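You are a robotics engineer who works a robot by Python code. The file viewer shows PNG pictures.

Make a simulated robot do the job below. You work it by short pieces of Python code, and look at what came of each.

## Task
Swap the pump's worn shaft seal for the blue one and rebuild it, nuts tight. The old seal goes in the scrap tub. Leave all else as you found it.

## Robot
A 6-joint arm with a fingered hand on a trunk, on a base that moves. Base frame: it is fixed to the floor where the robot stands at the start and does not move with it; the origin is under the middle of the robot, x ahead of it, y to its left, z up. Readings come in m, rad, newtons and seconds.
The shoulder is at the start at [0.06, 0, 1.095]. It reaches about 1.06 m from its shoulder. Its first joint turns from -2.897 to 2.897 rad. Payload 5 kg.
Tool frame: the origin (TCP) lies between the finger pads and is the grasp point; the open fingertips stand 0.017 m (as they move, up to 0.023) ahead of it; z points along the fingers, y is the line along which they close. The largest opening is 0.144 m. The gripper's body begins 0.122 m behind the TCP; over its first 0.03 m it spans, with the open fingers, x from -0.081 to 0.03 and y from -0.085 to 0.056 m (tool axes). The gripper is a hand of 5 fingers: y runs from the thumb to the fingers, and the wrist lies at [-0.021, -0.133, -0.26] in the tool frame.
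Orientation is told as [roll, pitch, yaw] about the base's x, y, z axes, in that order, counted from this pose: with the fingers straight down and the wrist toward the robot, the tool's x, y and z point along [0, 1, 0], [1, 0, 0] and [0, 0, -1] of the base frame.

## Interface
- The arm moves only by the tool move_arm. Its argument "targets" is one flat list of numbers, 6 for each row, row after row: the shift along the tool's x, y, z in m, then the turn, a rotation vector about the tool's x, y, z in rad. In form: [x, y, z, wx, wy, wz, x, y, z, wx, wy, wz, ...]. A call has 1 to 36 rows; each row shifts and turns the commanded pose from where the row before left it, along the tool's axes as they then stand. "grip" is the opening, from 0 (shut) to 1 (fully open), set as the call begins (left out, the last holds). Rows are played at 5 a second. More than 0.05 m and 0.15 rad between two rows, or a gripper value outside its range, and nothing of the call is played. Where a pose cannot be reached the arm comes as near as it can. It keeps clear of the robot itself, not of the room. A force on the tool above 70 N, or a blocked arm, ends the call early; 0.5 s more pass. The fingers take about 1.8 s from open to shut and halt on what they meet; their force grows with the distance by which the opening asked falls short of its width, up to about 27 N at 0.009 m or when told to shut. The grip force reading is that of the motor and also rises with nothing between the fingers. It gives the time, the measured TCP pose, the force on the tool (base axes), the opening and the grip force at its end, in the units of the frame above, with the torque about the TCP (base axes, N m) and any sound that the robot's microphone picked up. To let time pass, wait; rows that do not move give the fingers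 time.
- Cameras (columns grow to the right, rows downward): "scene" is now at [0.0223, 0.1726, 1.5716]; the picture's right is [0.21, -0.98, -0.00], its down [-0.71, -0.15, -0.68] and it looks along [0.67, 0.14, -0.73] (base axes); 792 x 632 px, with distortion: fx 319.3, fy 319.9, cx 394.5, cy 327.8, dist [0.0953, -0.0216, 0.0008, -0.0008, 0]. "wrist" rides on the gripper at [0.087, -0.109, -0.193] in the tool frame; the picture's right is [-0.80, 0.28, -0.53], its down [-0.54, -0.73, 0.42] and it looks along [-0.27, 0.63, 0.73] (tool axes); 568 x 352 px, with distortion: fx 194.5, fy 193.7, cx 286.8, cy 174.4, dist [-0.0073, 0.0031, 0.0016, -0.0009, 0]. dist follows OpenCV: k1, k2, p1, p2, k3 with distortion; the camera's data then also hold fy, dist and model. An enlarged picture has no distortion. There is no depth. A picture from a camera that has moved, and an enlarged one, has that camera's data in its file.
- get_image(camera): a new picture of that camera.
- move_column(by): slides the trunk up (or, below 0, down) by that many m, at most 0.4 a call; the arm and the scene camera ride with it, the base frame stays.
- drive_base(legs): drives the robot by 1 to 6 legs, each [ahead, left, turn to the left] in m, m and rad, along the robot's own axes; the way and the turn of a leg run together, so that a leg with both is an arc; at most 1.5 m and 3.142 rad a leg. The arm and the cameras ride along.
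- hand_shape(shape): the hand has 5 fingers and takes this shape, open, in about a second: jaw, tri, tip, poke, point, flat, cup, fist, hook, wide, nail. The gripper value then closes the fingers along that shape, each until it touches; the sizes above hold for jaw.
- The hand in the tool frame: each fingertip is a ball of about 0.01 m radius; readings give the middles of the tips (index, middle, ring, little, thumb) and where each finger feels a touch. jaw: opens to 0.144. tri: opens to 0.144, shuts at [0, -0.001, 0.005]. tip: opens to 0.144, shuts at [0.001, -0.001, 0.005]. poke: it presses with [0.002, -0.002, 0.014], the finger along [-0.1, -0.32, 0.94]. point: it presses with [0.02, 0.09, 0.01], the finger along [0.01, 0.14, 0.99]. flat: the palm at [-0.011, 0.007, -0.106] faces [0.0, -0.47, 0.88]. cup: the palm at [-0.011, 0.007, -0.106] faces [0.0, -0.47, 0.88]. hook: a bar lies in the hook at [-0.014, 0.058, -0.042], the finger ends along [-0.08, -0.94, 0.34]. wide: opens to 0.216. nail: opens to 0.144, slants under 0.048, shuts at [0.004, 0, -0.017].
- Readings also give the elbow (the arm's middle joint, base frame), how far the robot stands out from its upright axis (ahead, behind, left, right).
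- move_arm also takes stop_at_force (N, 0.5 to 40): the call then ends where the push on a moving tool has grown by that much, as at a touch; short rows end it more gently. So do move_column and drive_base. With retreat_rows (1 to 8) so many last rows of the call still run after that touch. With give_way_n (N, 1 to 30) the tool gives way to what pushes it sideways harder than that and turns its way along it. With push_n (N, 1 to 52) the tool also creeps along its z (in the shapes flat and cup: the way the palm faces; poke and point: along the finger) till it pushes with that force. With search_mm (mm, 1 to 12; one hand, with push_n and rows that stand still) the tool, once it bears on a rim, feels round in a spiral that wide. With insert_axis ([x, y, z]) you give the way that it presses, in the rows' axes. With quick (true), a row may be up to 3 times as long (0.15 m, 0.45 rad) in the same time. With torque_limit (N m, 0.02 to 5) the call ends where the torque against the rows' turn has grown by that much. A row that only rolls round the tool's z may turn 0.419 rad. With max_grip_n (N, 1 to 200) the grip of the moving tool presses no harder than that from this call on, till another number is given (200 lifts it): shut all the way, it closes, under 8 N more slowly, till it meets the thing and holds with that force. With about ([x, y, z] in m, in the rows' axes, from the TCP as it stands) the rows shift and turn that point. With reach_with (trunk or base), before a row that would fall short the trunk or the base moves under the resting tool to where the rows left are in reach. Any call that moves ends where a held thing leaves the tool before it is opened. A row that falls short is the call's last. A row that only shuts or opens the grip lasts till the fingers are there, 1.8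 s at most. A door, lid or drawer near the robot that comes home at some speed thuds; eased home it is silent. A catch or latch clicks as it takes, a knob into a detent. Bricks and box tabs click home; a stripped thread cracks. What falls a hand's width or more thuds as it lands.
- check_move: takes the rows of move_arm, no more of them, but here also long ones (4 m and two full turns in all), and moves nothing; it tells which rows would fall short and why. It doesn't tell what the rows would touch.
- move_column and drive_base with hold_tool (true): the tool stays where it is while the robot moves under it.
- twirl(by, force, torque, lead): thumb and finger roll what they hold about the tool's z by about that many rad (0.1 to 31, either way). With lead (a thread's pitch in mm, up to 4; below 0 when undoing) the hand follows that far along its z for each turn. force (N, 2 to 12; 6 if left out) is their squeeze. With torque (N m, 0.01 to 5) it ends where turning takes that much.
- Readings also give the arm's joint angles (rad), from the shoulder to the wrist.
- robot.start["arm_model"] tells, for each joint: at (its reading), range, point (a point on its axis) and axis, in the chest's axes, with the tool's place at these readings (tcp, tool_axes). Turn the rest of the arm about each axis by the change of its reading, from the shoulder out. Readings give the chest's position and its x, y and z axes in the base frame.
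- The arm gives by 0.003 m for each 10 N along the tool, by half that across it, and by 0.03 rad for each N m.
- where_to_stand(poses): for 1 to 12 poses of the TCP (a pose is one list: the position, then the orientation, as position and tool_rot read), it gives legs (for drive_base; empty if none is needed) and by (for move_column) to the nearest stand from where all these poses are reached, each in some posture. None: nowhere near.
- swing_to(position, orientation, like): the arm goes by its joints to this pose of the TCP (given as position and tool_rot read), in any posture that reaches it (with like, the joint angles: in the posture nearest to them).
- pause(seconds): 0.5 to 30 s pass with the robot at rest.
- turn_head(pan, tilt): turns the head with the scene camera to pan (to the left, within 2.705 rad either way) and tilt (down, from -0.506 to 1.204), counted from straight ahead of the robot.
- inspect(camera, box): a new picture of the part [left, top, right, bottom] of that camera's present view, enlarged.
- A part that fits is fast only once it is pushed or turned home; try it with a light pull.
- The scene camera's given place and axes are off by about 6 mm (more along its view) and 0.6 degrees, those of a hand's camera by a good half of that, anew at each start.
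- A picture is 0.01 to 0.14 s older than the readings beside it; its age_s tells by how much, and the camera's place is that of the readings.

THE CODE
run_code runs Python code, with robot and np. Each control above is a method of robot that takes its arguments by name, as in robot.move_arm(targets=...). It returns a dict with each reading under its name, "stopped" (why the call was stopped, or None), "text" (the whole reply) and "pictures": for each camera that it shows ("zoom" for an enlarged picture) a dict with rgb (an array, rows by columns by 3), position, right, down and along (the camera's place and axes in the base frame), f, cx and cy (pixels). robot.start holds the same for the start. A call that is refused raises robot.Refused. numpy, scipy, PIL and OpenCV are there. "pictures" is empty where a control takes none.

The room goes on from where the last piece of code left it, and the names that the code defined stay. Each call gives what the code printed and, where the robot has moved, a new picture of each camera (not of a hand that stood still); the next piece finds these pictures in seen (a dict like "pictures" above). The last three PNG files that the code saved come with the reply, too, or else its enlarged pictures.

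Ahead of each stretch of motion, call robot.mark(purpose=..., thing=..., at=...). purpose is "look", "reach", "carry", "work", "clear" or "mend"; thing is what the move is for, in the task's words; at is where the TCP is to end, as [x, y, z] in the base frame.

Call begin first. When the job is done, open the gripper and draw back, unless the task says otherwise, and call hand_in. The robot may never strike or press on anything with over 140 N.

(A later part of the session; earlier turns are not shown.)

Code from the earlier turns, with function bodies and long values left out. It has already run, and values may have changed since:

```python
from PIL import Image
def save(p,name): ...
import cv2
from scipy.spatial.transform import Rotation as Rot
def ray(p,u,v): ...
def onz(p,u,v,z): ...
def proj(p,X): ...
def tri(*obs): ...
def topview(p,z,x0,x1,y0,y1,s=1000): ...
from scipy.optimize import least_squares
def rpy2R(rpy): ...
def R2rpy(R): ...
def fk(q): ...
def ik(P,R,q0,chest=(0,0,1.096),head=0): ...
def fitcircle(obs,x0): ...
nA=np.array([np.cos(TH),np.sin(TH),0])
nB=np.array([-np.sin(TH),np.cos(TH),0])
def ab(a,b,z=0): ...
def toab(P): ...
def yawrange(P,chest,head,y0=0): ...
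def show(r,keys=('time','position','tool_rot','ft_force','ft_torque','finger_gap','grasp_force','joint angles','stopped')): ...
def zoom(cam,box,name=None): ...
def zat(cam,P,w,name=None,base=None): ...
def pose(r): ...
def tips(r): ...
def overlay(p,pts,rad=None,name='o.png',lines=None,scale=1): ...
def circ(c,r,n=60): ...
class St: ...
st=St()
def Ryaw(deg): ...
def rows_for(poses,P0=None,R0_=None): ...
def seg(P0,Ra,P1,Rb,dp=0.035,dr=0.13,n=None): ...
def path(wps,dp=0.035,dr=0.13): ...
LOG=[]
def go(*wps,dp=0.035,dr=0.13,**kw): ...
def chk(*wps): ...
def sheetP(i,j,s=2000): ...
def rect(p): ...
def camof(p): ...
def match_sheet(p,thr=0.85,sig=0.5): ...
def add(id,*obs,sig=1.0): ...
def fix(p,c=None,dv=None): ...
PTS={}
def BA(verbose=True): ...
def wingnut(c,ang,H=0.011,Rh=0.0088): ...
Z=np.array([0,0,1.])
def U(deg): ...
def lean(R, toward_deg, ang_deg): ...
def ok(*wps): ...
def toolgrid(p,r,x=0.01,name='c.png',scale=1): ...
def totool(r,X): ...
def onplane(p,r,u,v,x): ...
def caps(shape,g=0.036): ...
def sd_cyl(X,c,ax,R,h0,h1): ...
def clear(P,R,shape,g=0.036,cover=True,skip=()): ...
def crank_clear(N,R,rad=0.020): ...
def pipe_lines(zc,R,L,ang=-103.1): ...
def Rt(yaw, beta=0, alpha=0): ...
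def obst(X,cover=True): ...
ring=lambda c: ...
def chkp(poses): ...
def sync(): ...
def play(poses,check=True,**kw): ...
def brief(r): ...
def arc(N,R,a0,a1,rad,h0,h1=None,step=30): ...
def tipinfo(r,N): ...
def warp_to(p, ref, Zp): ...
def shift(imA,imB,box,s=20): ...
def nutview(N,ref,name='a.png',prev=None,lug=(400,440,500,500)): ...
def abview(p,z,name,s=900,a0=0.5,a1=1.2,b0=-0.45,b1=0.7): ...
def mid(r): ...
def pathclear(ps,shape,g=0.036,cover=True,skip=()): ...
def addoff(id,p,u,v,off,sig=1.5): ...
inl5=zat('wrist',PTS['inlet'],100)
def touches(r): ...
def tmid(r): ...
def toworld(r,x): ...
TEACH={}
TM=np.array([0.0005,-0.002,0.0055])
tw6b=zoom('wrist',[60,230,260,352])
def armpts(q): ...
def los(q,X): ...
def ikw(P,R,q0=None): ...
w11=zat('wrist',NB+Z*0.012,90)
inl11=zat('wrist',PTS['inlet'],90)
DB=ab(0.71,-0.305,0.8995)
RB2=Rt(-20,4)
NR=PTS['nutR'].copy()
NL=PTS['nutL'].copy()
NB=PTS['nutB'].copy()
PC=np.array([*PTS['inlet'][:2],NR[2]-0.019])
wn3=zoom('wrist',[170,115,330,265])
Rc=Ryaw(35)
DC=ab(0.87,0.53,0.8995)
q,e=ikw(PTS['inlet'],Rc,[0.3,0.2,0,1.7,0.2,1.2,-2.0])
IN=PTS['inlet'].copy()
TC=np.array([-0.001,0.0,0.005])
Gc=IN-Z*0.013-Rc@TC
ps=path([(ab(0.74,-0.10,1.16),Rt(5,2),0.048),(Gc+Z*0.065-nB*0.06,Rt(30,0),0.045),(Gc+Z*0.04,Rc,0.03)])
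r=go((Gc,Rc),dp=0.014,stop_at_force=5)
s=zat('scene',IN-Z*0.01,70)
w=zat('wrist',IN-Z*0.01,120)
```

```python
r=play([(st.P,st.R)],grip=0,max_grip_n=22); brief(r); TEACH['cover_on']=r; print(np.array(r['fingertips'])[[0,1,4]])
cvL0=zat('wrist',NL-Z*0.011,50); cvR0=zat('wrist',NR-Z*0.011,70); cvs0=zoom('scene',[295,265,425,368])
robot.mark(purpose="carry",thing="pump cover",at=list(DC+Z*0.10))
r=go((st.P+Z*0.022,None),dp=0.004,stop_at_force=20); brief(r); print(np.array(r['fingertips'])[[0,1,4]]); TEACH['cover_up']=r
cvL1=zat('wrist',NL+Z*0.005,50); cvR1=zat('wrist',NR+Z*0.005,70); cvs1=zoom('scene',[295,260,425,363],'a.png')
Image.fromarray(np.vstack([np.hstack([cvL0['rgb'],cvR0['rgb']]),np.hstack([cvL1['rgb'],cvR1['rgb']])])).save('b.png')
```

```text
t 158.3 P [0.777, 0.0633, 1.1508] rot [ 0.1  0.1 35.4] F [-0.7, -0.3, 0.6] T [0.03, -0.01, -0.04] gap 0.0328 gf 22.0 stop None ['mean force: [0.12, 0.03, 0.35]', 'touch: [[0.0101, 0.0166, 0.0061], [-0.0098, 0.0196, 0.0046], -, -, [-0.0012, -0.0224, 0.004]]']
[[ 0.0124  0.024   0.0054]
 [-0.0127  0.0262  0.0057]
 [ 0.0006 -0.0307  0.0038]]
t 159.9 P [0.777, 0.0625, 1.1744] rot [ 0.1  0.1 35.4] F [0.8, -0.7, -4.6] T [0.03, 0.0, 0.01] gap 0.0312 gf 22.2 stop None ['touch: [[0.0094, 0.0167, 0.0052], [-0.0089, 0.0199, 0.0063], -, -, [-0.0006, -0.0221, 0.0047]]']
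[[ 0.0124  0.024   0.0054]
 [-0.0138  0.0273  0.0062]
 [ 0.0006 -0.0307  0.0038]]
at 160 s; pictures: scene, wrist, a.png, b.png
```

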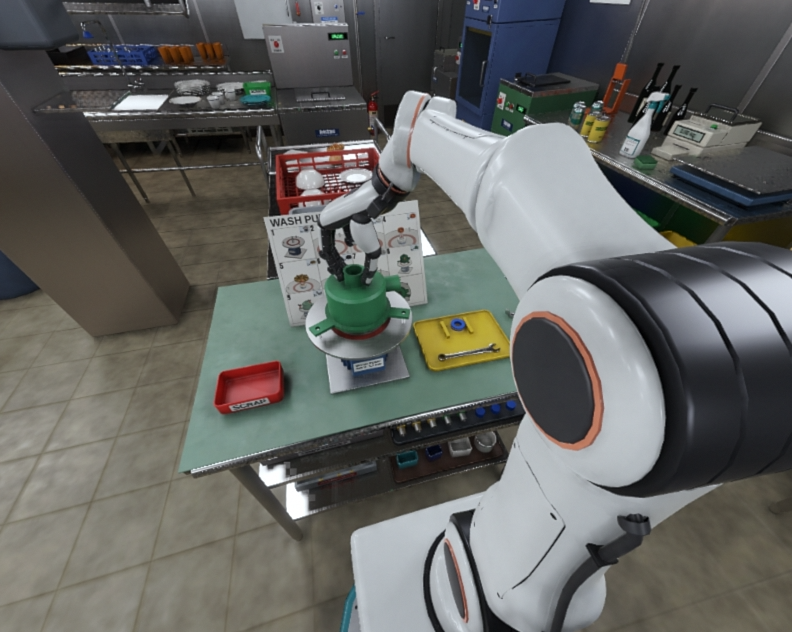

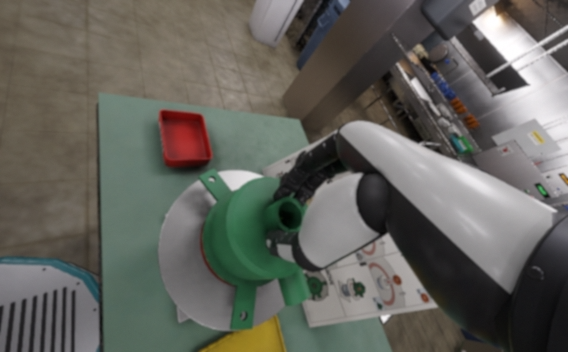

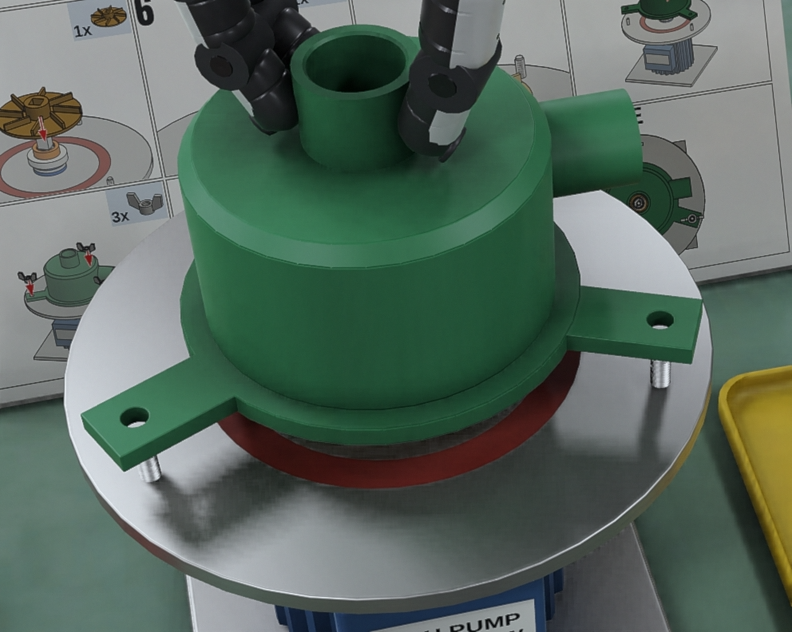

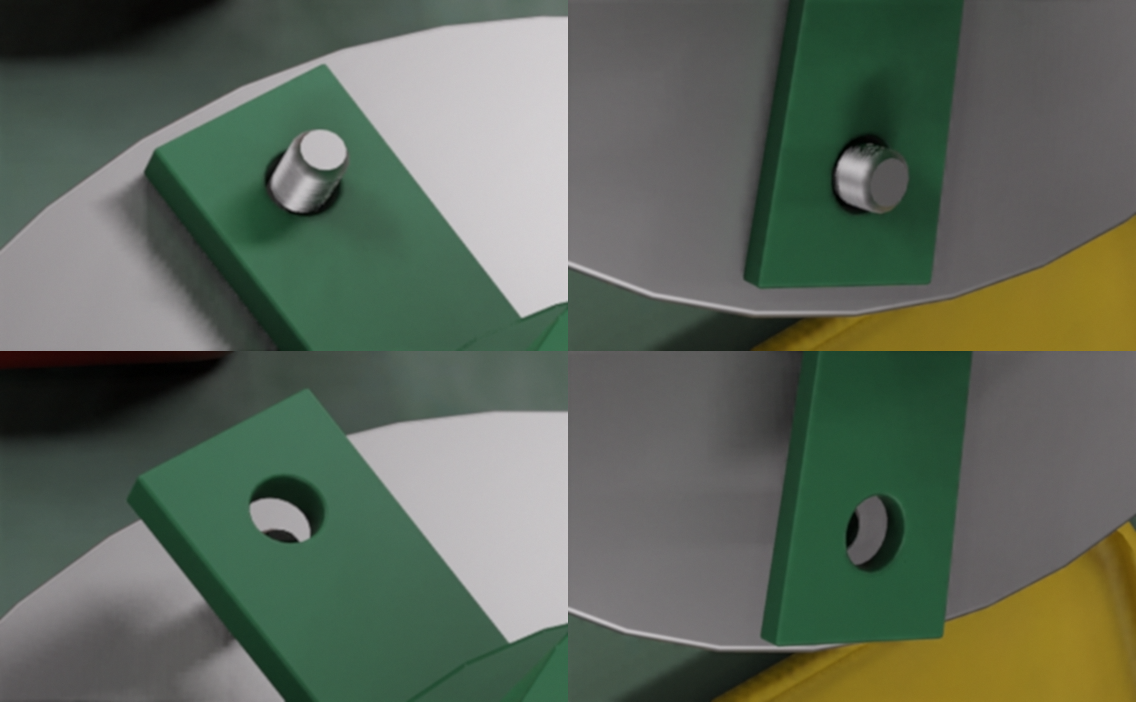

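```python
P0=st.P.copy(); hC=TEACH['cover_on']['position'][2]-PC[2]
off=np.array([*(np.array(TEACH['cover_up']['position'])-PC)[:2],0])
T=DC+off+Z*hC
ps=path([(P0+Z*0.07,None,0.02),(P0+Z*0.08+nB*0.05,None,0.03),(T+Z*0.24-nB*0.04-nA*0.03,None,0.04),(T+Z*0.19,None,0.035),(T+Z*0.04,None,0.035),(T+Z*0.012,None,0.015)])
print(len(ps),pathclear(ps,'tip',0.04,cover=False))
r=play(ps); brief(r)
r=go((T-Z*0.006,None),dp=0.003,stop_at_force=4); brief(r); print(T)
w=zat('wrist',DC+Z*0.03,250,'a.png')
```

```text
22 (0.0927, 'sheet')
t 164.8 P [0.9652, 0.324, 1.0135] rot [-0.1 -0.1 35.2] F [0.0, -1.1, -4.3] T [-0.01, -0.06, 0.01] gap 0.0309 gf 21.9 stop None ['touch: [[0.0097, 0.0173, 0.0058], [-0.0098, 0.0188, 0.0063], -, -, [-0.0014, -0.0224, 0.0051]]']
t 166.8 P [0.9672, 0.3234, 1.0011] rot [-0.2 -0.1 35.2] F [0.7, -0.2, -3.5] T [-0.03, 0.0, -0.01] gap 0.0306 gf 22.6 stop stopped in row 7: the force on the tool changed by as much as was asked; the commanded pose now lies on the row's line, as far along as the tool got ['touch: [[0.0103, 0.0163, 0.0063], [-0.01, 0.0187, 0.0062], -, -, [-0.0023, -0.0221, 0.0033]]', "stopped in row 7: the force on the tool changed by as much as was asked; the commanded pose now lies on the row's line, as far along as the tool got"]
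[0.9671 0.3208 1.0009]
at 167 s; pictures: scene, wrist, a.png
```

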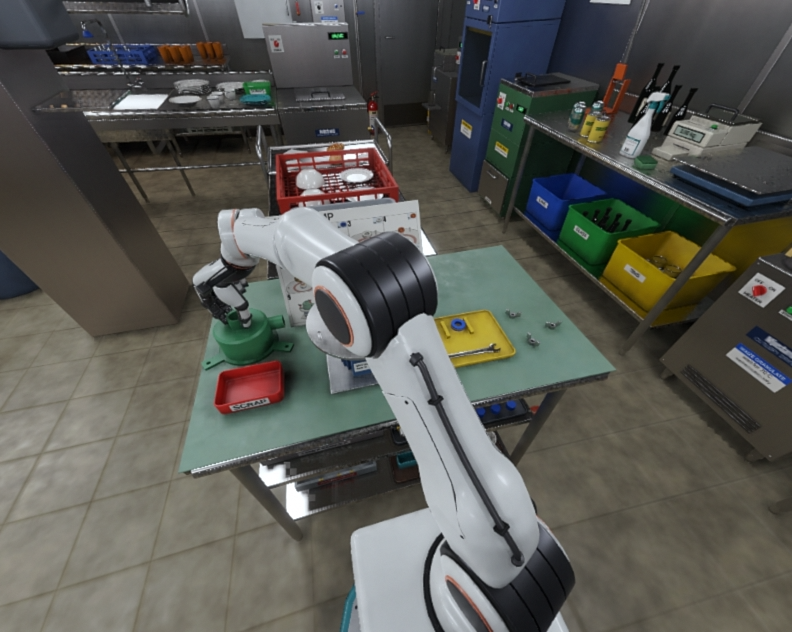

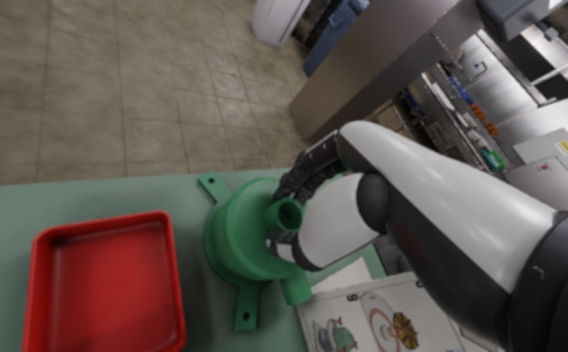

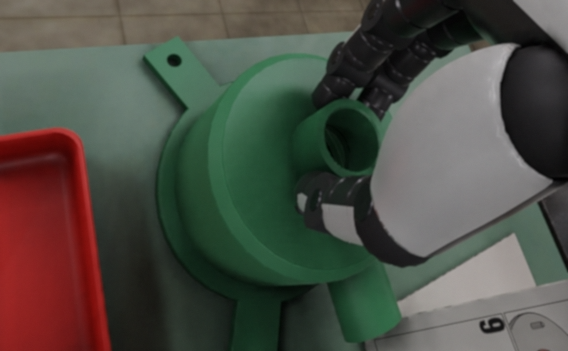

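```python
robot.mark(purpose="clear",thing="pump cover",at=list(st.P+Z*0.06))
r=play([(st.P-Z*0.0008,st.R)]); TEACH['cover_table']=r
r=play([(st.P,st.R)],grip=0.5); brief(r)
cvt=zoom('wrist',[170,150,340,345])
robot.mark(purpose="reach",thing="wrench",at=list(ab(0.68,-0.045,0.93)))
ps=path([(st.P+Z*0.05,None,0.025),(ab(0.83,0.49,1.15),None,0.045),(ab(0.76,0.36,1.21),Ryaw(25),0.045),(ab(0.73,0.13,1.18),Ryaw(10),0.045)])
print(pathclear(ps,'tip',0.08,cover=False))
r=play(ps); brief(r); r12=r
s12=zat('scene',PC+Z*0.04,70,'a.png'); w12=zat('wrist',PC+Z*0.04,130); Image.fromarray(w12['rgb']).resize((1136,702),Image.BICUBIC).save('b.png')
```

```text
t 169.0 P [0.9662, 0.3214, 0.9992] rot [-0.1 -0.1 35.2] F [0.5, 0.4, 0.5] T [0.01, 0.0, -0.01] gap 0.0725 gf 0.1 stop None ['mean force: [-0.22, 0.33, 0.26]']
(0.0964, 'sheet')
t 172.9 P [0.7409, -0.0392, 1.1796] rot [ 0.1 -0.2 10.1] F [-0.2, -0.5, 0.3] T [-0.02, -0.02, -0.03] gap 0.0726 gf 0.1 stop None []
at 173 s; pictures: scene, wrist, a.png, b.png
```

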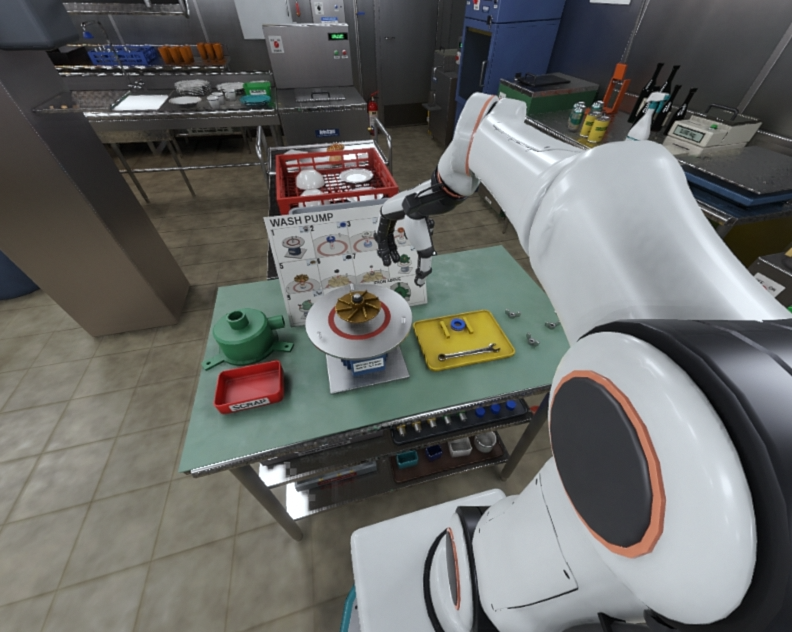

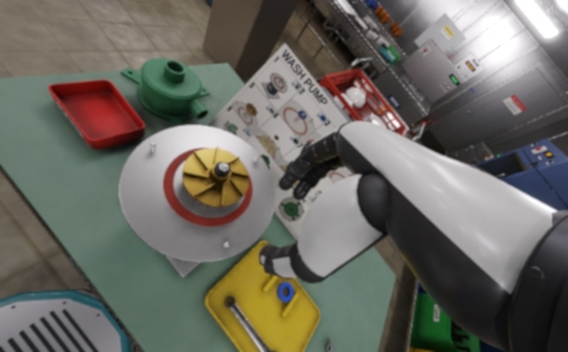

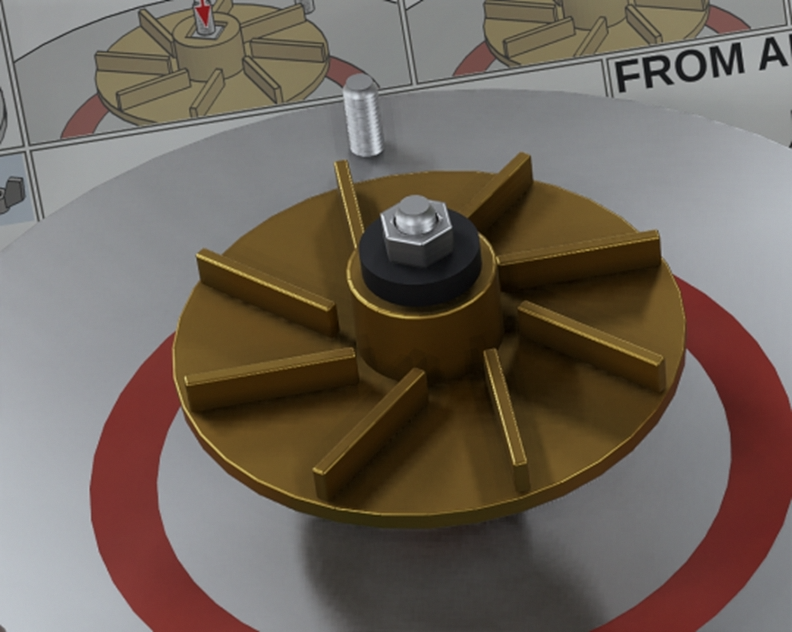

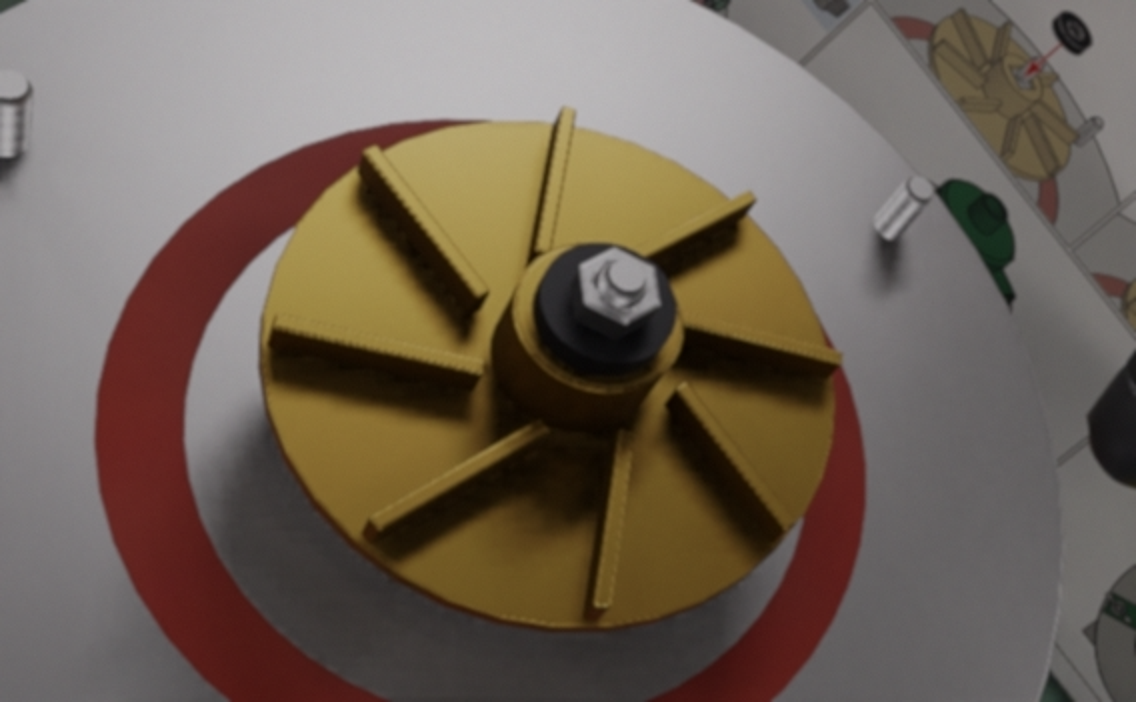

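```python
sn=zat('scene',PC+Z*0.065,22,'a.png'); wn=zat('wrist',PC+Z*0.068,40); Image.fromarray(wn['rgb']).resize((1136,702),Image.BICUBIC).save('b.png')
wk12=zat('wrist',ab(0.68,-0.03,0.91),110); Image.fromarray(wk12['rgb']).resize((1136,702),Image.BICUBIC).save('c.png')
sk12=zat('scene',ab(0.68,-0.045,0.91),75)
print(tri((fix(s12),415,204),(fix(w12),627/2,275/2)))
print(tri((fix(s12),360,83),(fix(w12),920/2,187/2)),NB)
```

```text
(array([0.7787, 0.0603, 1.118 ]), [0.0004, 0.0004])
(array([0.8823, 0.0352, 1.067 ]), [0.0004, 0.0004]) [0.8803 0.0354 1.0687]
at 173 s; pictures: a.png, b.png, c.png
```

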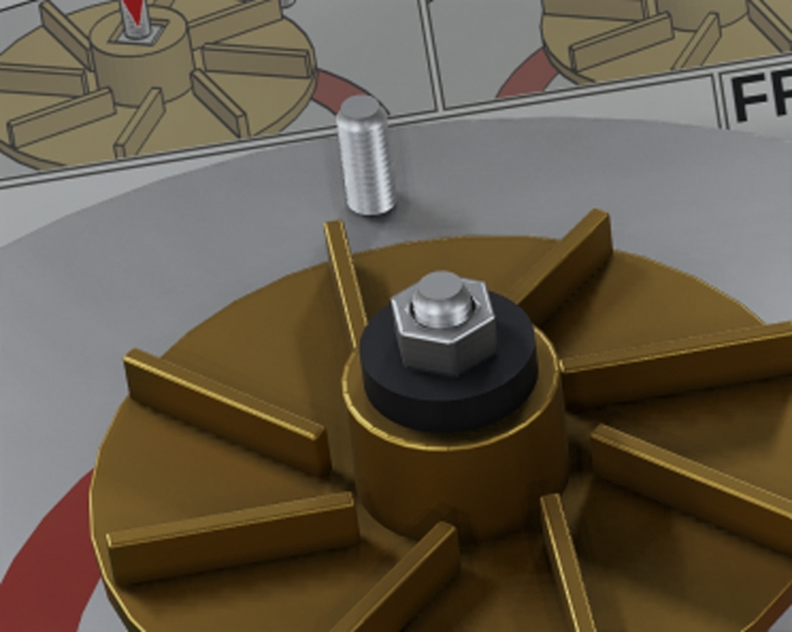

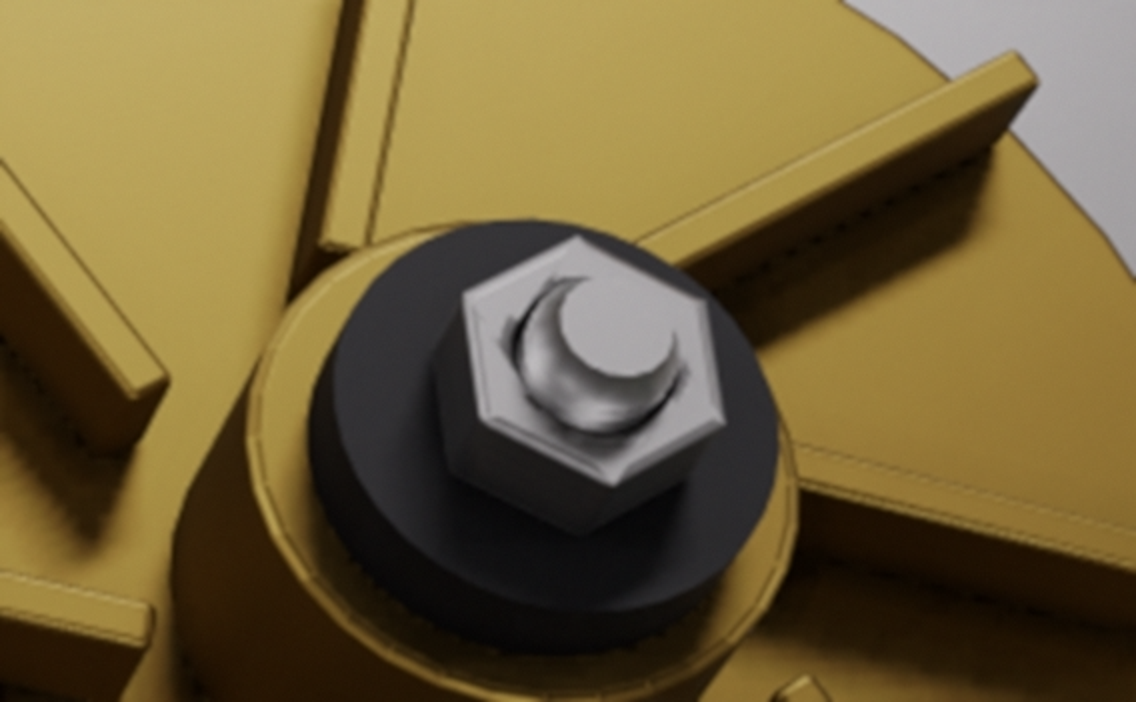

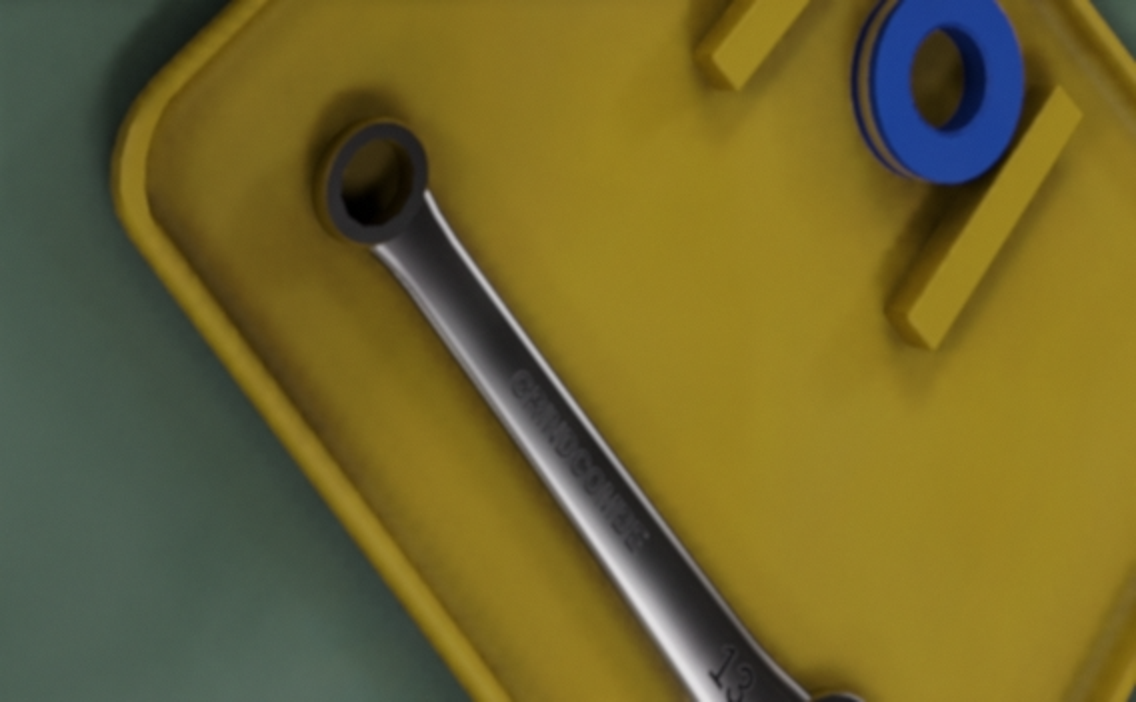

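```python
add('shaft',(sn,441,285),sig=2); add('shaft',(wn,617/2,325/2),sig=2); add('shaft',(inl5,583/2,565/2),sig=4)
add('nutB',(sn,361,107),sig=2); add('ring',(wk12,378/2,180/2),sig=1); add('seal',(wk12,948/2,79/2),sig=1.5)
BA(False)
NR=PTS['nutR'].copy(); NL=PTS['nutL'].copy(); NB=PTS['nutB'].copy(); SH=PTS['shaft'].copy(); print(NR,NL,NB,SH,PTS['inlet'],PTS['ring'],PTS['seal'],PTS['jaw1'],PTS['jaw2'])
PC=np.array([*((SH+PTS['inlet'])/2)[:2],NR[2]-0.019]); print(PC)
Fs=fix(sn); Fw=fix(wn)
def axis_from(p,u,v,z):  return onz(p,u,v,z)
def fitring(p,pts,ax):
    def f(x): return [np.hypot(*(onz(p,u,v,x[0])-ax)[:2])-x[1] for u,v in pts]
    s=least_squares(f,[1.1,0.01]); return s.x.round(4),np.abs(s.fun).max().round(4)
axS=onz(Fs,441,285,SH[2])
hexS=[(390,296),(399,337),(453,346),(495,316),(484,279)]
print('nut top',fitring(Fs,hexS,axS)); print('nut bottom',fitring(Fs,[(403,367),(456,377),(497,346)],axS))
print('washer top',fitring(Fs,[(360,345),(380,384),(447,402),(510,382),(535,335),(505,295)],axS))
print('washer bot',fitring(Fs,[(365,385),(400,421),(450,430),(510,412),(537,370)],axS))
print('hub top',fitring(Fs,[(342,385),(380,432),(450,450),(520,430),(560,375)],axS))
print('hub bot',fitring(Fs,[(357,490),(400,531),(470,540),(530,520),(568,465)],axS))
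F12=fix(s12); ax12=onz(F12,415,204,SH[2])
print('disc top',fitring(F12,[(173,350),(210,440),(300,497),(420,515),(560,485),(660,400),(685,320),(600,208),(420,171),(260,227)],ax12))
print('disc bot',fitring(F12,[(300,510),(420,528),(560,499)],ax12))
print('vane top outer',fitring(F12,[(199,252),(186,381),(319,472),(520,461),(662,359),(659,234),(526,154),(340,161)],ax12))
print('gasket',fitring(F12,[(90,490),(120,390),(130,590),(792,400),(740,310),(700,620)],ax12))
zt=fitring(Fs,hexS,axS)[0][0]
for p,pts in ((Fs,hexS),(Fw,[(577/2,235/2),(707/2,302/2),(725/2,421/2),(614/2,486/2),(481/2,417/2),(463/2,294/2)])):
    X=np.array([onz(p,u,v,zt) for u,v in pts]); c=(X[0]+X[3]+X[1]+X[4])/4
    print(c,np.degrees(np.arctan2(X[:,1]-c[1],X[:,0]-c[0]))%60)
save(sk12,'a.png')
k=zat('wrist',PTS['ring'],20); Image.fromarray(k['rgb']).resize((1136,702),Image.BICUBIC).save('b.png')
```

```text
big inlet wrist 203 46 [ 2.8 -0.1]
  big nutL wrist 20 88 [3.9 0.8]
  big ring wrist 191 210 [2.6 0.3]
{'scene': array([-0.0019, -0.0011, -0.0049, -0.0035, -0.0055,  0.0088]), 'wrist': array([-0.0007, -0.0003, -0.0005, -0.0006, -0.0012,  0.0013])} [0.0011 0.0014 0.0014 0.0015 0.0014 0.0014 0.0006 0.0007 0.0012 0.0011 0.0011 0.0012] rms 0.45780471194209504
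[ 0.7114 -0.022   1.0686] [0.757  0.1646 1.0684] [0.8803 0.0355 1.0689] [0.7771 0.0608 1.1196] [0.7774 0.0607 1.1597] [ 0.6711 -0.1179  0.9137] [ 0.7493 -0.2237  0.9165] [ 0.6402 -0.2731  0.9115] [ 0.6251 -0.274   0.9094]
[0.7772 0.0607 1.0496]
nut top (array([1.1155, 0.0078]), np.float64(0.0006))
nut bottom (array([1.0674, 0.0452]), np.float64(0.0035))
washer top (array([1.1093, 0.0121]), np.float64(0.0002))
washer bot (array([1.104 , 0.0118]), np.float64(0.0001))
hub top (array([1.1033, 0.0149]), np.float64(0.0005))
hub bot (array([1.0864, 0.0148]), np.float64(0.0003))
disc top (array([1.0852, 0.0516]), np.float64(0.0007))
disc bot (array([1.0805, 0.0508]), np.float64(0.0004))
vane top outer (array([1.0932, 0.0506]), np.float64(0.0005))
gasket (array([1.0533, 0.0736]), np.float64(0.0008))
[0.7771 0.0609 1.1155] [44.387  51.7366 47.1193 47.2886 50.2006]
[0.7783 0.0605 1.1155] [46.5674 45.8614 47.9594 46.2476 45.6571 47.4144]
at 173 s; pictures: a.png, b.png
```

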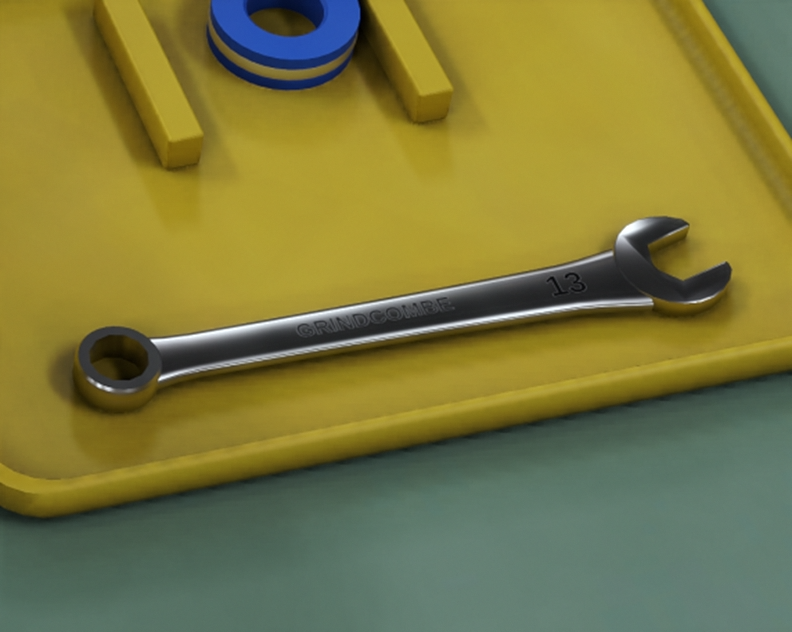

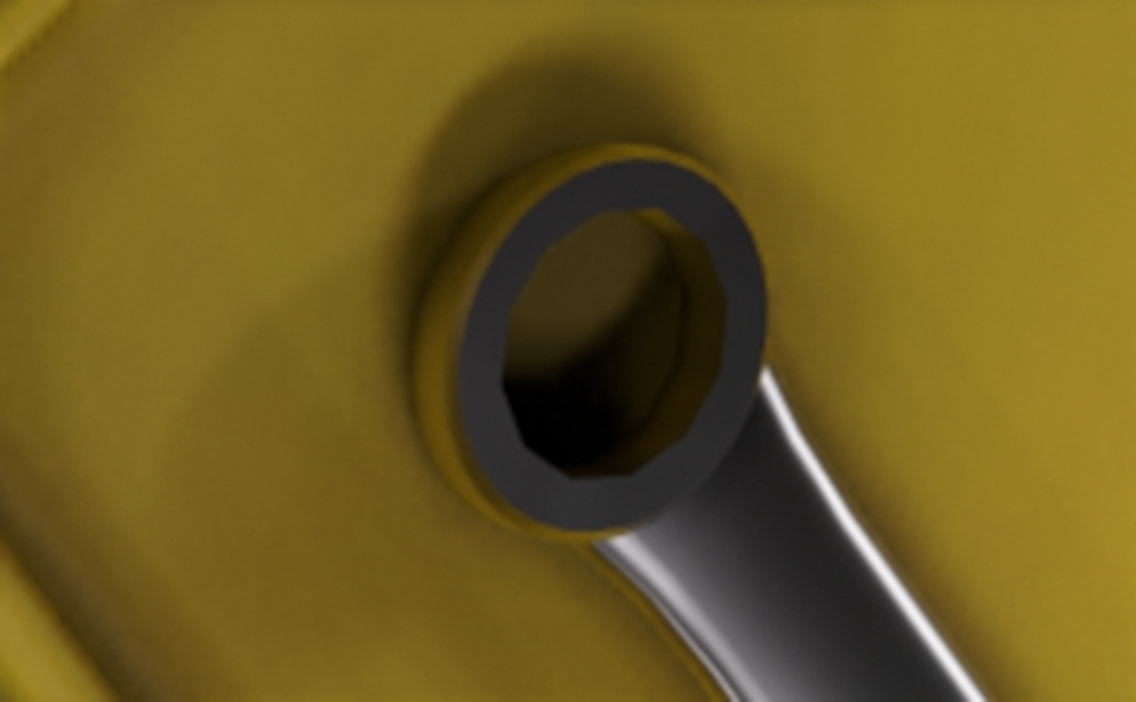

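```python
def plan(p,c,z,wa,wb,s=6000,grid=0.005):
    ca,cb=toab(c); aa=np.arange(ca+wa/2,ca-wa/2,-1/s); bb=np.arange(cb+wb/2,cb-wb/2,-1/s); Bb,Aa=np.meshgrid(bb,aa)
    X=np.outer(Aa.ravel(),nA)+np.outer(Bb.ravel(),nB)+Z*z
    uv=proj(p,X).reshape(Aa.shape+(2,)).astype(np.float32); im=cv2.remap(p['rgb'],uv[...,0],uv[...,1],cv2.INTER_CUBIC)
    return im
kr=plan(fix(k),PTS['ring'],0.9137,0.036,0.036,16000)
X=np.array([onz(fix(k),u/2,v/2,0.9137) for u,v in [(658,207),(709,240),(728,302),(719,372),(683,436),(630,474),(572,477),(524,445),(502,383),(511,312),(547,248),(601,211)]]); c=X.mean(0)
print(c,np.hypot(*(X-c)[:,:2].T),np.degrees(np.arctan2((X-c)[:,1],(X-c)[:,0]))%30)
JC=(PTS['jaw1']+PTS['jaw2'])/2+nB*0.012
ko=plan(fix(tw6b),JC,0.9105,0.036,0.05,16000)
Image.fromarray(np.hstack([kr,ko[:kr.shape[0]]])).save('a.png')
Image.fromarray(np.vstack([plan(fix(sk12),ab(0.68,-0.045),0.9105,0.05,0.2),plan(fix(wk12),ab(0.68,-0.045),0.9105,0.05,0.2),plan(fix(tw6b),ab(0.68,-0.045),0.9105,0.05,0.2)])).save('b.png')
print(toab(JC),toab(PTS['ring']))
```

```text
[ 0.672  -0.119   0.9137] [0.0075 0.0077 0.0075 0.0074 0.0074 0.0075 0.0074 0.0075 0.0074 0.0074 0.0075 0.0075] [16.3663 14.564  14.8475 14.9782 14.3638 15.1356 15.6009 15.6194 15.3554 15.5212 15.2144 15.6292]
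[ 0.6782 -0.111 ] [0.6803 0.0373]
at 173 s; pictures: a.png, b.png
```

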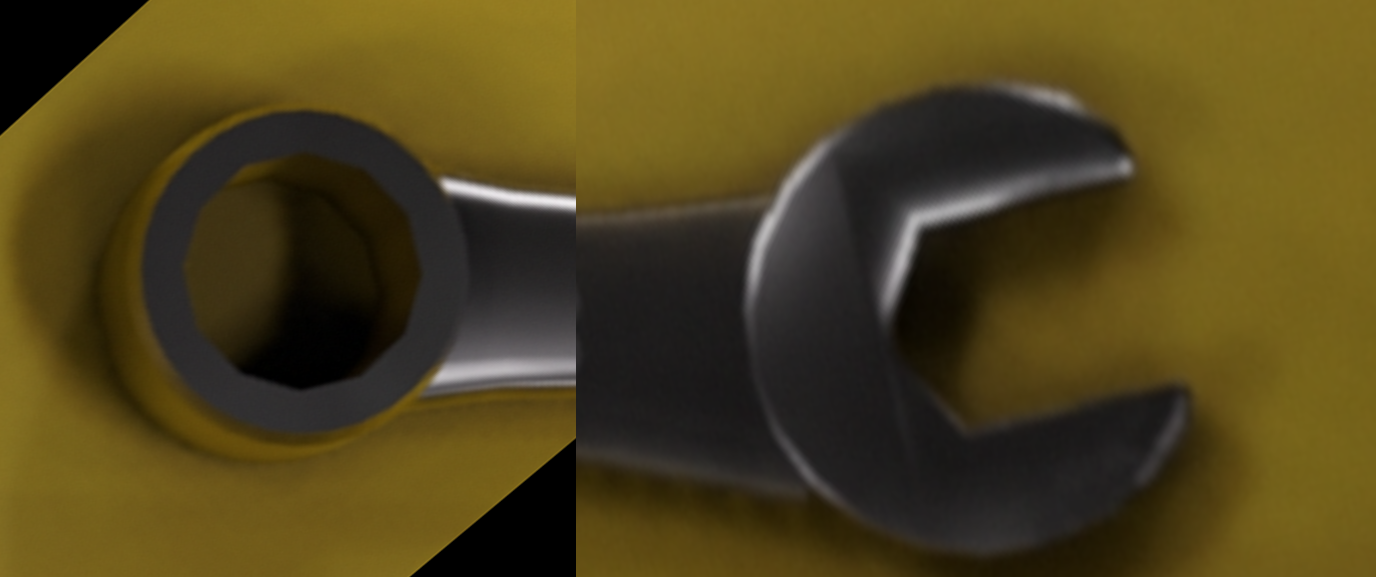

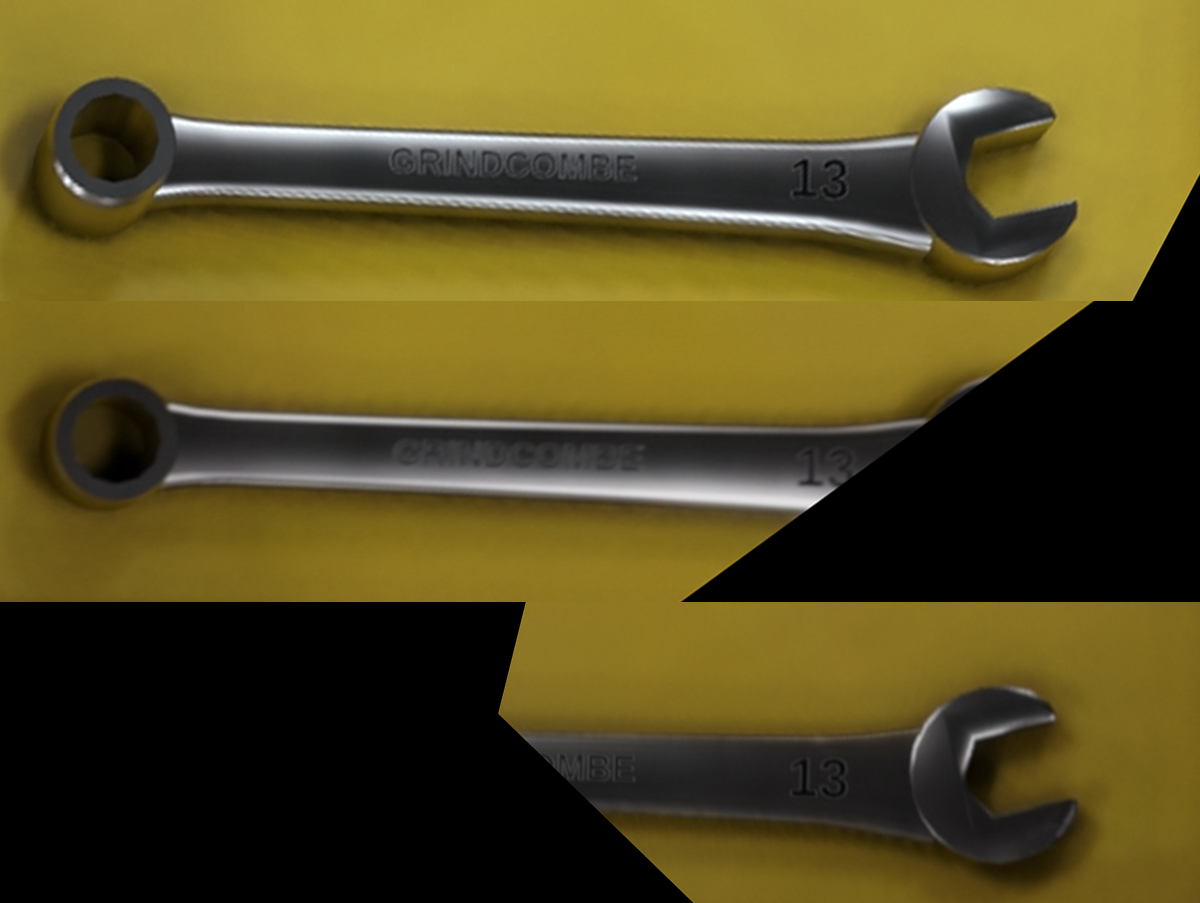

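```python
def fkw(r):
    p,R,_=fk(r['joint angles']); C=np.array(r['chest axes']).T; U_,_,Vt=np.linalg.svd(C); C=U_@Vt
    return C@p+np.array(r['chest position']),C@R
for i,r in enumerate(LOG):
    p,R=fkw(r); P,Rm=pose(r)
    print(i,np.array(r['position']),((P-p)*1000).round(1),(Rot.from_matrix(Rm@R.T).as_rotvec()*1000).round(1),r['chest position'],r['joint angles'])
```

```text
0 [ 0.6603 -0.0681  1.1902] [-0.5 -1.6 -0.4] [-1.8 -2.   2.7] [0.201, 0.1075, 1.0956] [0.23, -0.426, 0.0, 2.051, -0.19, 1.025, -0.419]
1 [ 0.6197 -0.0665  1.1466] [ 0.8 -0.8 -1.2] [-0.6  0.1  1.2] [0.2009, 0.1076, 1.0956] [0.497, -0.483, 0.0, 2.22, 0.3, 1.101, -1.299]
2 [ 0.6021 -0.0464  1.0889] [ 0.9 -2.4 -0.9] [-1.5 -0.6  0. ] [0.2009, 0.1076, 1.0956] [0.396, -0.543, 0.0, 2.377, 0.215, 0.929, -1.025]
3 [ 0.6188 -0.0563  1.0731] [ 0.5 -0.9 -1.9] [ 1.5  0.  -1.8] [0.2008, 0.1076, 1.0956] [0.38, -0.469, 0.0, 2.363, 0.241, 0.85, -1.016]
4 [ 0.606  -0.051   1.0743] [ 0.4 -2.5 -2.3] [1.5 0.3 0.4] [0.2007, 0.1076, 1.0956] [0.387, -0.522, 0.0, 2.396, 0.234, 0.869, -1.021]
5 [ 0.6069 -0.0479  1.0789] [-0.3 -1.3 -1.3] [ 0.8  1.4 -2.6] [0.2008, 0.1076, 1.0956] [0.377, -0.525, 0.0, 2.389, 0.22, 0.873, -0.998]
6 [ 0.613  -0.0209  1.0796] [ 0.3 -1.8 -0.6] [-2.  -0.6  0.5] [0.201, 0.1079, 1.0956] [0.279, -0.56, 0.0, 2.412, 0.162, 0.84, -0.86]
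7 [ 0.6042 -0.0327  1.0758] [ 0.1 -1.8 -2.3] [ 2.   2.5 -0.7] [0.2007, 0.108, 1.0956] [0.342, -0.559, 0.0, 2.417, 0.209, 0.867, -0.967]
8 [ 0.6117 -0.051   1.0762] [ 0.2 -1.8 -2.7] [0.9 1.1 0.3] [0.2009, 0.1076, 1.0956] [0.375, -0.508, 0.0, 2.381, 0.225, 0.862, -0.998]
9 [ 0.6099 -0.0507  1.0794] [ 0.1 -0.3 -1.8] [ 0.4  0.2 -0.6] [0.2009, 0.1076, 1.0956] [0.382, -0.511, 0.0, 2.377, 0.222, 0.874, -1.005]
10 [ 0.6366 -0.0443  1.0796] [-0.7 -1.  -1. ] [0.9 0.  0.2] [0.201, 0.1076, 1.0956] [0.307, -0.449, 0.0, 2.337, 0.201, 0.813, -0.904]
11 [ 0.6301 -0.0495  1.1276] [-0.9 -1.8 -1.3] [1.1 0.9 0.4] [0.2008, 0.1077, 1.0955] [0.332, -0.485, 0.0, 2.244, 0.124, 0.962, -0.909]
12 [ 0.7105 -0.0249  1.0961] [ 0.3 -0.1 -1. ] [-0.5  0.1  0.3] [0.2013, 0.1077, 1.0956] [-0.188, -0.279, 0.0, 2.187, -0.979, 1.086, 1.325]
13 [ 0.7089 -0.0255  1.0763] [-0.8 -1.5 -0.7] [ 0.2 -0.5  0.2] [0.2013, 0.1077, 1.0956] [-0.187, -0.272, 0.0, 2.234, -0.988, 1.023, 1.395]
14 [ 0.7085 -0.0255  1.0759] [-0.8 -1.6 -0.3] [ 0.6 -1.5 -1.5] [0.2012, 0.1077, 1.0956] [-0.187, -0.272, 0.0, 2.236, -0.988, 1.021, 1.395]
15 [ 0.7102 -0.026   1.0878] [ 0.3 -2.5 -2.5] [-0.7  1.1  0. ] [0.2013, 0.1076, 1.0956] [-0.188, -0.284, 0.0, 2.211, -0.979, 1.054, 1.358]
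16 [ 0.5999 -0.3694  0.9292] [ 0.  -1.6 -0.5] [ 1.6  0.2 -1.1] [0.2002, 0.1056, 1.0951] [0.771, 0.178, 0.0, 2.161, 0.08, 0.148, 0.176]
17 [ 0.6016 -0.3687  0.9175] [ 0.4  0.4 -0.8] [1.1 0.6 0.9] [0.2003, 0.1056, 1.095] [0.77, 0.204, 0.0, 2.162, 0.105, 0.117, 0.169]
18 [ 0.6016 -0.3687  0.9178] [ 0.4  0.3 -1.5] [0.9 1.5 1.5] [0.2002, 0.1056, 1.0951] [0.77, 0.202, 0.0, 2.162, 0.105, 0.119, 0.169]
19 [ 0.6028 -0.3694  0.968 ] [ 1.7  0.  -0.2] [ 0.7 -0.8 -0.1] [0.2002, 0.1057, 1.095] [0.77, 0.115, 0.0, 2.126, -0.007, 0.26, 0.208]
20 [0.7387 0.2565 1.093 ] [ 0.2 -0.  -0.4] [ 1.4  2.6 -1.4] [0.2014, 0.107, 1.0948] [-0.822, 0.23, 0.0, 1.623, -1.21, 1.93, 1.442]
21 [0.7075 0.2591 1.0726] [ 1.3 -0.4  0.1] [-0.7 -0.1  3.3] [0.2014, 0.1072, 1.0947] [-0.86, 0.168, 0.0, 1.751, -1.164, 1.869, 1.539]
22 [0.7363 0.237  1.0765] [ 0.5 -0.4  0.5] [-2.  -1.   0.6] [0.2014, 0.1067, 1.0948] [-0.792, 0.204, 0.0, 1.698, -1.173, 1.848, 1.492]
23 [0.7068 0.2572 1.0791] [-0.  -0.3 -1.2] [ 1.9  2.6 -2.2] [0.2013, 0.107, 1.0948] [-0.857, 0.162, 0.0, 1.74, -1.175, 1.888, 1.52]
24 [0.7228 0.2672 1.078 ] [ 0.   0.9 -0.2] [ 1.  -1.1 -0.3] [0.2013, 0.107, 1.0948] [-0.853, 0.213, 0.0, 1.681, -1.18, 1.895, 1.51]
25 [0.7163 0.2681 1.1293] [ 0.1  0.8 -0.4] [-0.9 -0.5 -0.8] [0.2013, 0.1068, 1.0947] [-0.862, 0.173, 0.0, 1.604, -1.255, 2.04, 1.377]
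26 [0.7569 0.1642 1.0953] [0.9 0.5 0.4] [ 1.  -1.5  1. ] [0.2018, 0.1067, 1.0948] [-0.588, 0.415, 0.0, 1.379, -1.304, 2.424, 1.812]
27 [0.7544 0.1638 1.0772] [ 0.7 -0.2 -1.2] [0.6 0.  0.7] [0.2018, 0.1067, 1.0948] [-0.59, 0.415, 0.0, 1.419, -1.248, 2.353, 1.88]
28 [0.7543 0.1637 1.0771] [ 0.6 -0.3 -1.3] [0.6 0.  0.7] [0.2018, 0.1067, 1.0948] [-0.59, 0.415, 0.0, 1.419, -1.248, 2.353, 1.88]
29 [0.7528 0.1653 1.0923] [-0.5  0.4 -0.1] [ 0.7  1.3 -0.3] [0.2018, 0.1067, 1.0948] [-0.592, 0.407, 0.0, 1.396, -1.288, 2.405, 1.833]
30 [ 0.7082 -0.3952  0.9266] [-0.3  0.7 -0.6] [1.9 1.2 1.4] [0.2019, 0.1056, 1.0947] [0.59, 0.394, 0.0, 1.847, -0.627, 0.344, 0.864]
31 [ 0.7087 -0.3959  0.9167] [-0.5 -0.4 -1.7] [3.3 0.7 1. ] [0.2019, 0.1056, 1.0947] [0.588, 0.408, 0.0, 1.852, -0.663, 0.326, 0.911]
32 [ 0.7086 -0.394   0.9183] [-0.8 -0.9  0.3] [ 1.8  1.4 -0.1] [0.2019, 0.1056, 1.0946] [0.585, 0.405, 0.0, 1.857, -0.668, 0.326, 0.92]
33 [ 0.7084 -0.3939  0.9656] [-0.  -0.5 -1.2] [2.6 0.1 2. ] [0.2018, 0.1056, 1.0946] [0.586, 0.333, 0.0, 1.824, -0.546, 0.433, 0.733]
34 [ 0.8505 -0.0607  1.0913] [-0.6  0.6 -0.5] [-1.   1.1 -0.6] [0.2027, 0.1054, 1.095] [0.232, 0.62, 0.0, 1.068, -0.005, 1.948, -2.328]
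35 [ 0.8752 -0.0719  1.0724] [-1.9 -0.7 -1. ] [-0.2  1.2 -1.9] [0.2028, 0.1051, 1.095] [0.23, 0.735, 0.0, 0.93, -0.014, 1.981, -2.33]
36 [ 0.8529 -0.0449  1.0749] [-0.4  0.5 -0.5] [0.5 0.9 1.7] [0.2027, 0.1056, 1.095] [0.213, 0.606, 0.0, 1.133, 0.045, 1.874, -2.3]
37 [ 0.8703 -0.0725  1.0764] [ 0.2 -0.1  0.5] [-1.5 -0.1 -2.1] [0.2029, 0.1052, 1.095] [0.237, 0.712, 0.0, 0.962, -0.012, 1.977, -2.335]
38 [ 0.8709 -0.0751  1.1284] [ 0.6  1.6 -1.4] [-0.3 -2.5  2.3] [0.2028, 0.1052, 1.0949] [0.243, 0.733, 0.0, 0.796, -0.101, 2.152, -2.349]
39 [0.8808 0.0344 1.1005] [-0.3  0.7 -1.2] [-1.8  0.3  0.4] [0.2027, 0.1057, 1.095] [0.086, 0.473, 0.0, 1.269, 0.194, 1.566, -1.859]
40 [0.8826 0.037  1.0779] [ 0.4  2.  -2.1] [2.3 0.4 2.4] [0.2027, 0.1056, 1.095] [0.086, 0.482, 0.0, 1.311, 0.23, 1.515, -1.873]
41 [0.8826 0.0372 1.0779] [ 0.3  2.4 -1.5] [ 2.4 -1.   2.6] [0.2027, 0.1057, 1.095] [0.086, 0.482, 0.0, 1.312, 0.23, 1.513, -1.873]
42 [0.8825 0.0356 1.0936] [ 0.3 -1.   0.4] [ 0.  -0.9  2.1] [0.2026, 0.1056, 1.095] [0.084, 0.476, 0.0, 1.288, 0.215, 1.543, -1.864]
43 [ 0.6218 -0.4607  0.923 ] [-0.5 -0.2 -0.5] [ 0.8 -0.3 -0.4] [0.2015, 0.1046, 1.0945] [0.948, 0.564, 0.0, 1.583, 0.574, 0.86, -1.573]
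44 [ 0.6246 -0.4603  0.9168] [ 1.  -0.2 -0. ] [-0.7 -0.2 -0.2] [0.2015, 0.1046, 1.0944] [0.946, 0.574, 0.0, 1.585, 0.586, 0.85, -1.58]
45 [ 0.6246 -0.4599  0.917 ] [ 0.9  0.5 -1.2] [2.5 1.2 0.8] [0.2015, 0.1046, 1.0945] [0.946, 0.572, 0.0, 1.585, 0.586, 0.85, -1.58]
46 [ 0.6241 -0.4597  0.9183] [-0.6 -1.4  0.3] [-2.4  1.3  1.2] [0.2016, 0.1046, 1.0945] [0.944, 0.571, 0.0, 1.587, 0.585, 0.852, -1.576]
47 [ 0.6252 -0.4596  1.009 ] [ 1.  -0.5  0.6] [ 0.9  0.6 -0. ] [0.2015, 0.1047, 1.0944] [0.944, 0.468, 0.0, 1.508, 0.417, 1.007, -1.45]
48 [0.7758 0.0616 1.192 ] [-0.1  0.9 -0.6] [ 1.5  2.7 -0.9] [0.2018, 0.1059, 1.0944] [0.059, -0.042, 0.0, 1.7, 0.187, 1.309, -1.422]
49 [0.7758 0.0609 1.1513] [-0.4 -0.9  0.4] [-0.2 -0.   0.6] [0.2018, 0.1059, 1.0944] [0.058, -0.031, 0.0, 1.789, 0.25, 1.215, -1.456]
50 [0.777  0.0633 1.1508] [0.6 1.  1.3] [0.7 0.  1. ] [0.2018, 0.1058, 1.0943] [0.056, -0.031, 0.0, 1.792, 0.251, 1.21, -1.454]
51 [0.777  0.0625 1.1744] [ 0.1 -0.2 -0.3] [0.2 2.8 1.1] [0.202, 0.1059, 1.0944] [0.056, -0.037, 0.0, 1.738, 0.215, 1.269, -1.438]
52 [0.9652 0.324  1.0135] [ 0.5  0.6 -0.1] [-0.2 -1.8 -0.6] [0.2027, 0.1065, 1.095] [-0.452, 0.562, 0.0, 1.346, 0.19, 0.768, -0.834]
53 [0.9672 0.3234 1.0011] [1.5 0.5 0.8] [ 0.2 -0.  -1.5] [0.2027, 0.1065, 1.0949] [-0.452, 0.574, 0.0, 1.36, 0.209, 0.738, -0.843]
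54 [0.9667 0.3231 1.0011] [0.7 1.3 0.2] [-0.6  1.   0.2] [0.2027, 0.1065, 1.095] [-0.45, 0.572, 0.0, 1.363, 0.213, 0.735, -0.845]
55 [0.9662 0.3214 0.9992] [ 0.6 -0.6 -0.4] [ 1.   1.  -1.4] [0.2025, 0.1065, 1.095] [-0.45, 0.574, 0.0, 1.363, 0.215, 0.735, -0.848]
56 [ 0.7409 -0.0392  1.1796] [ 0.8 -1.1 -0.3] [ 0.8 -0.2  0.3] [0.2017, 0.1075, 1.0957] [0.234, -0.161, 0.0, 1.855, 0.157, 1.119, -1.119]
at 173 s; pictures: none, as the robot has not moved
```

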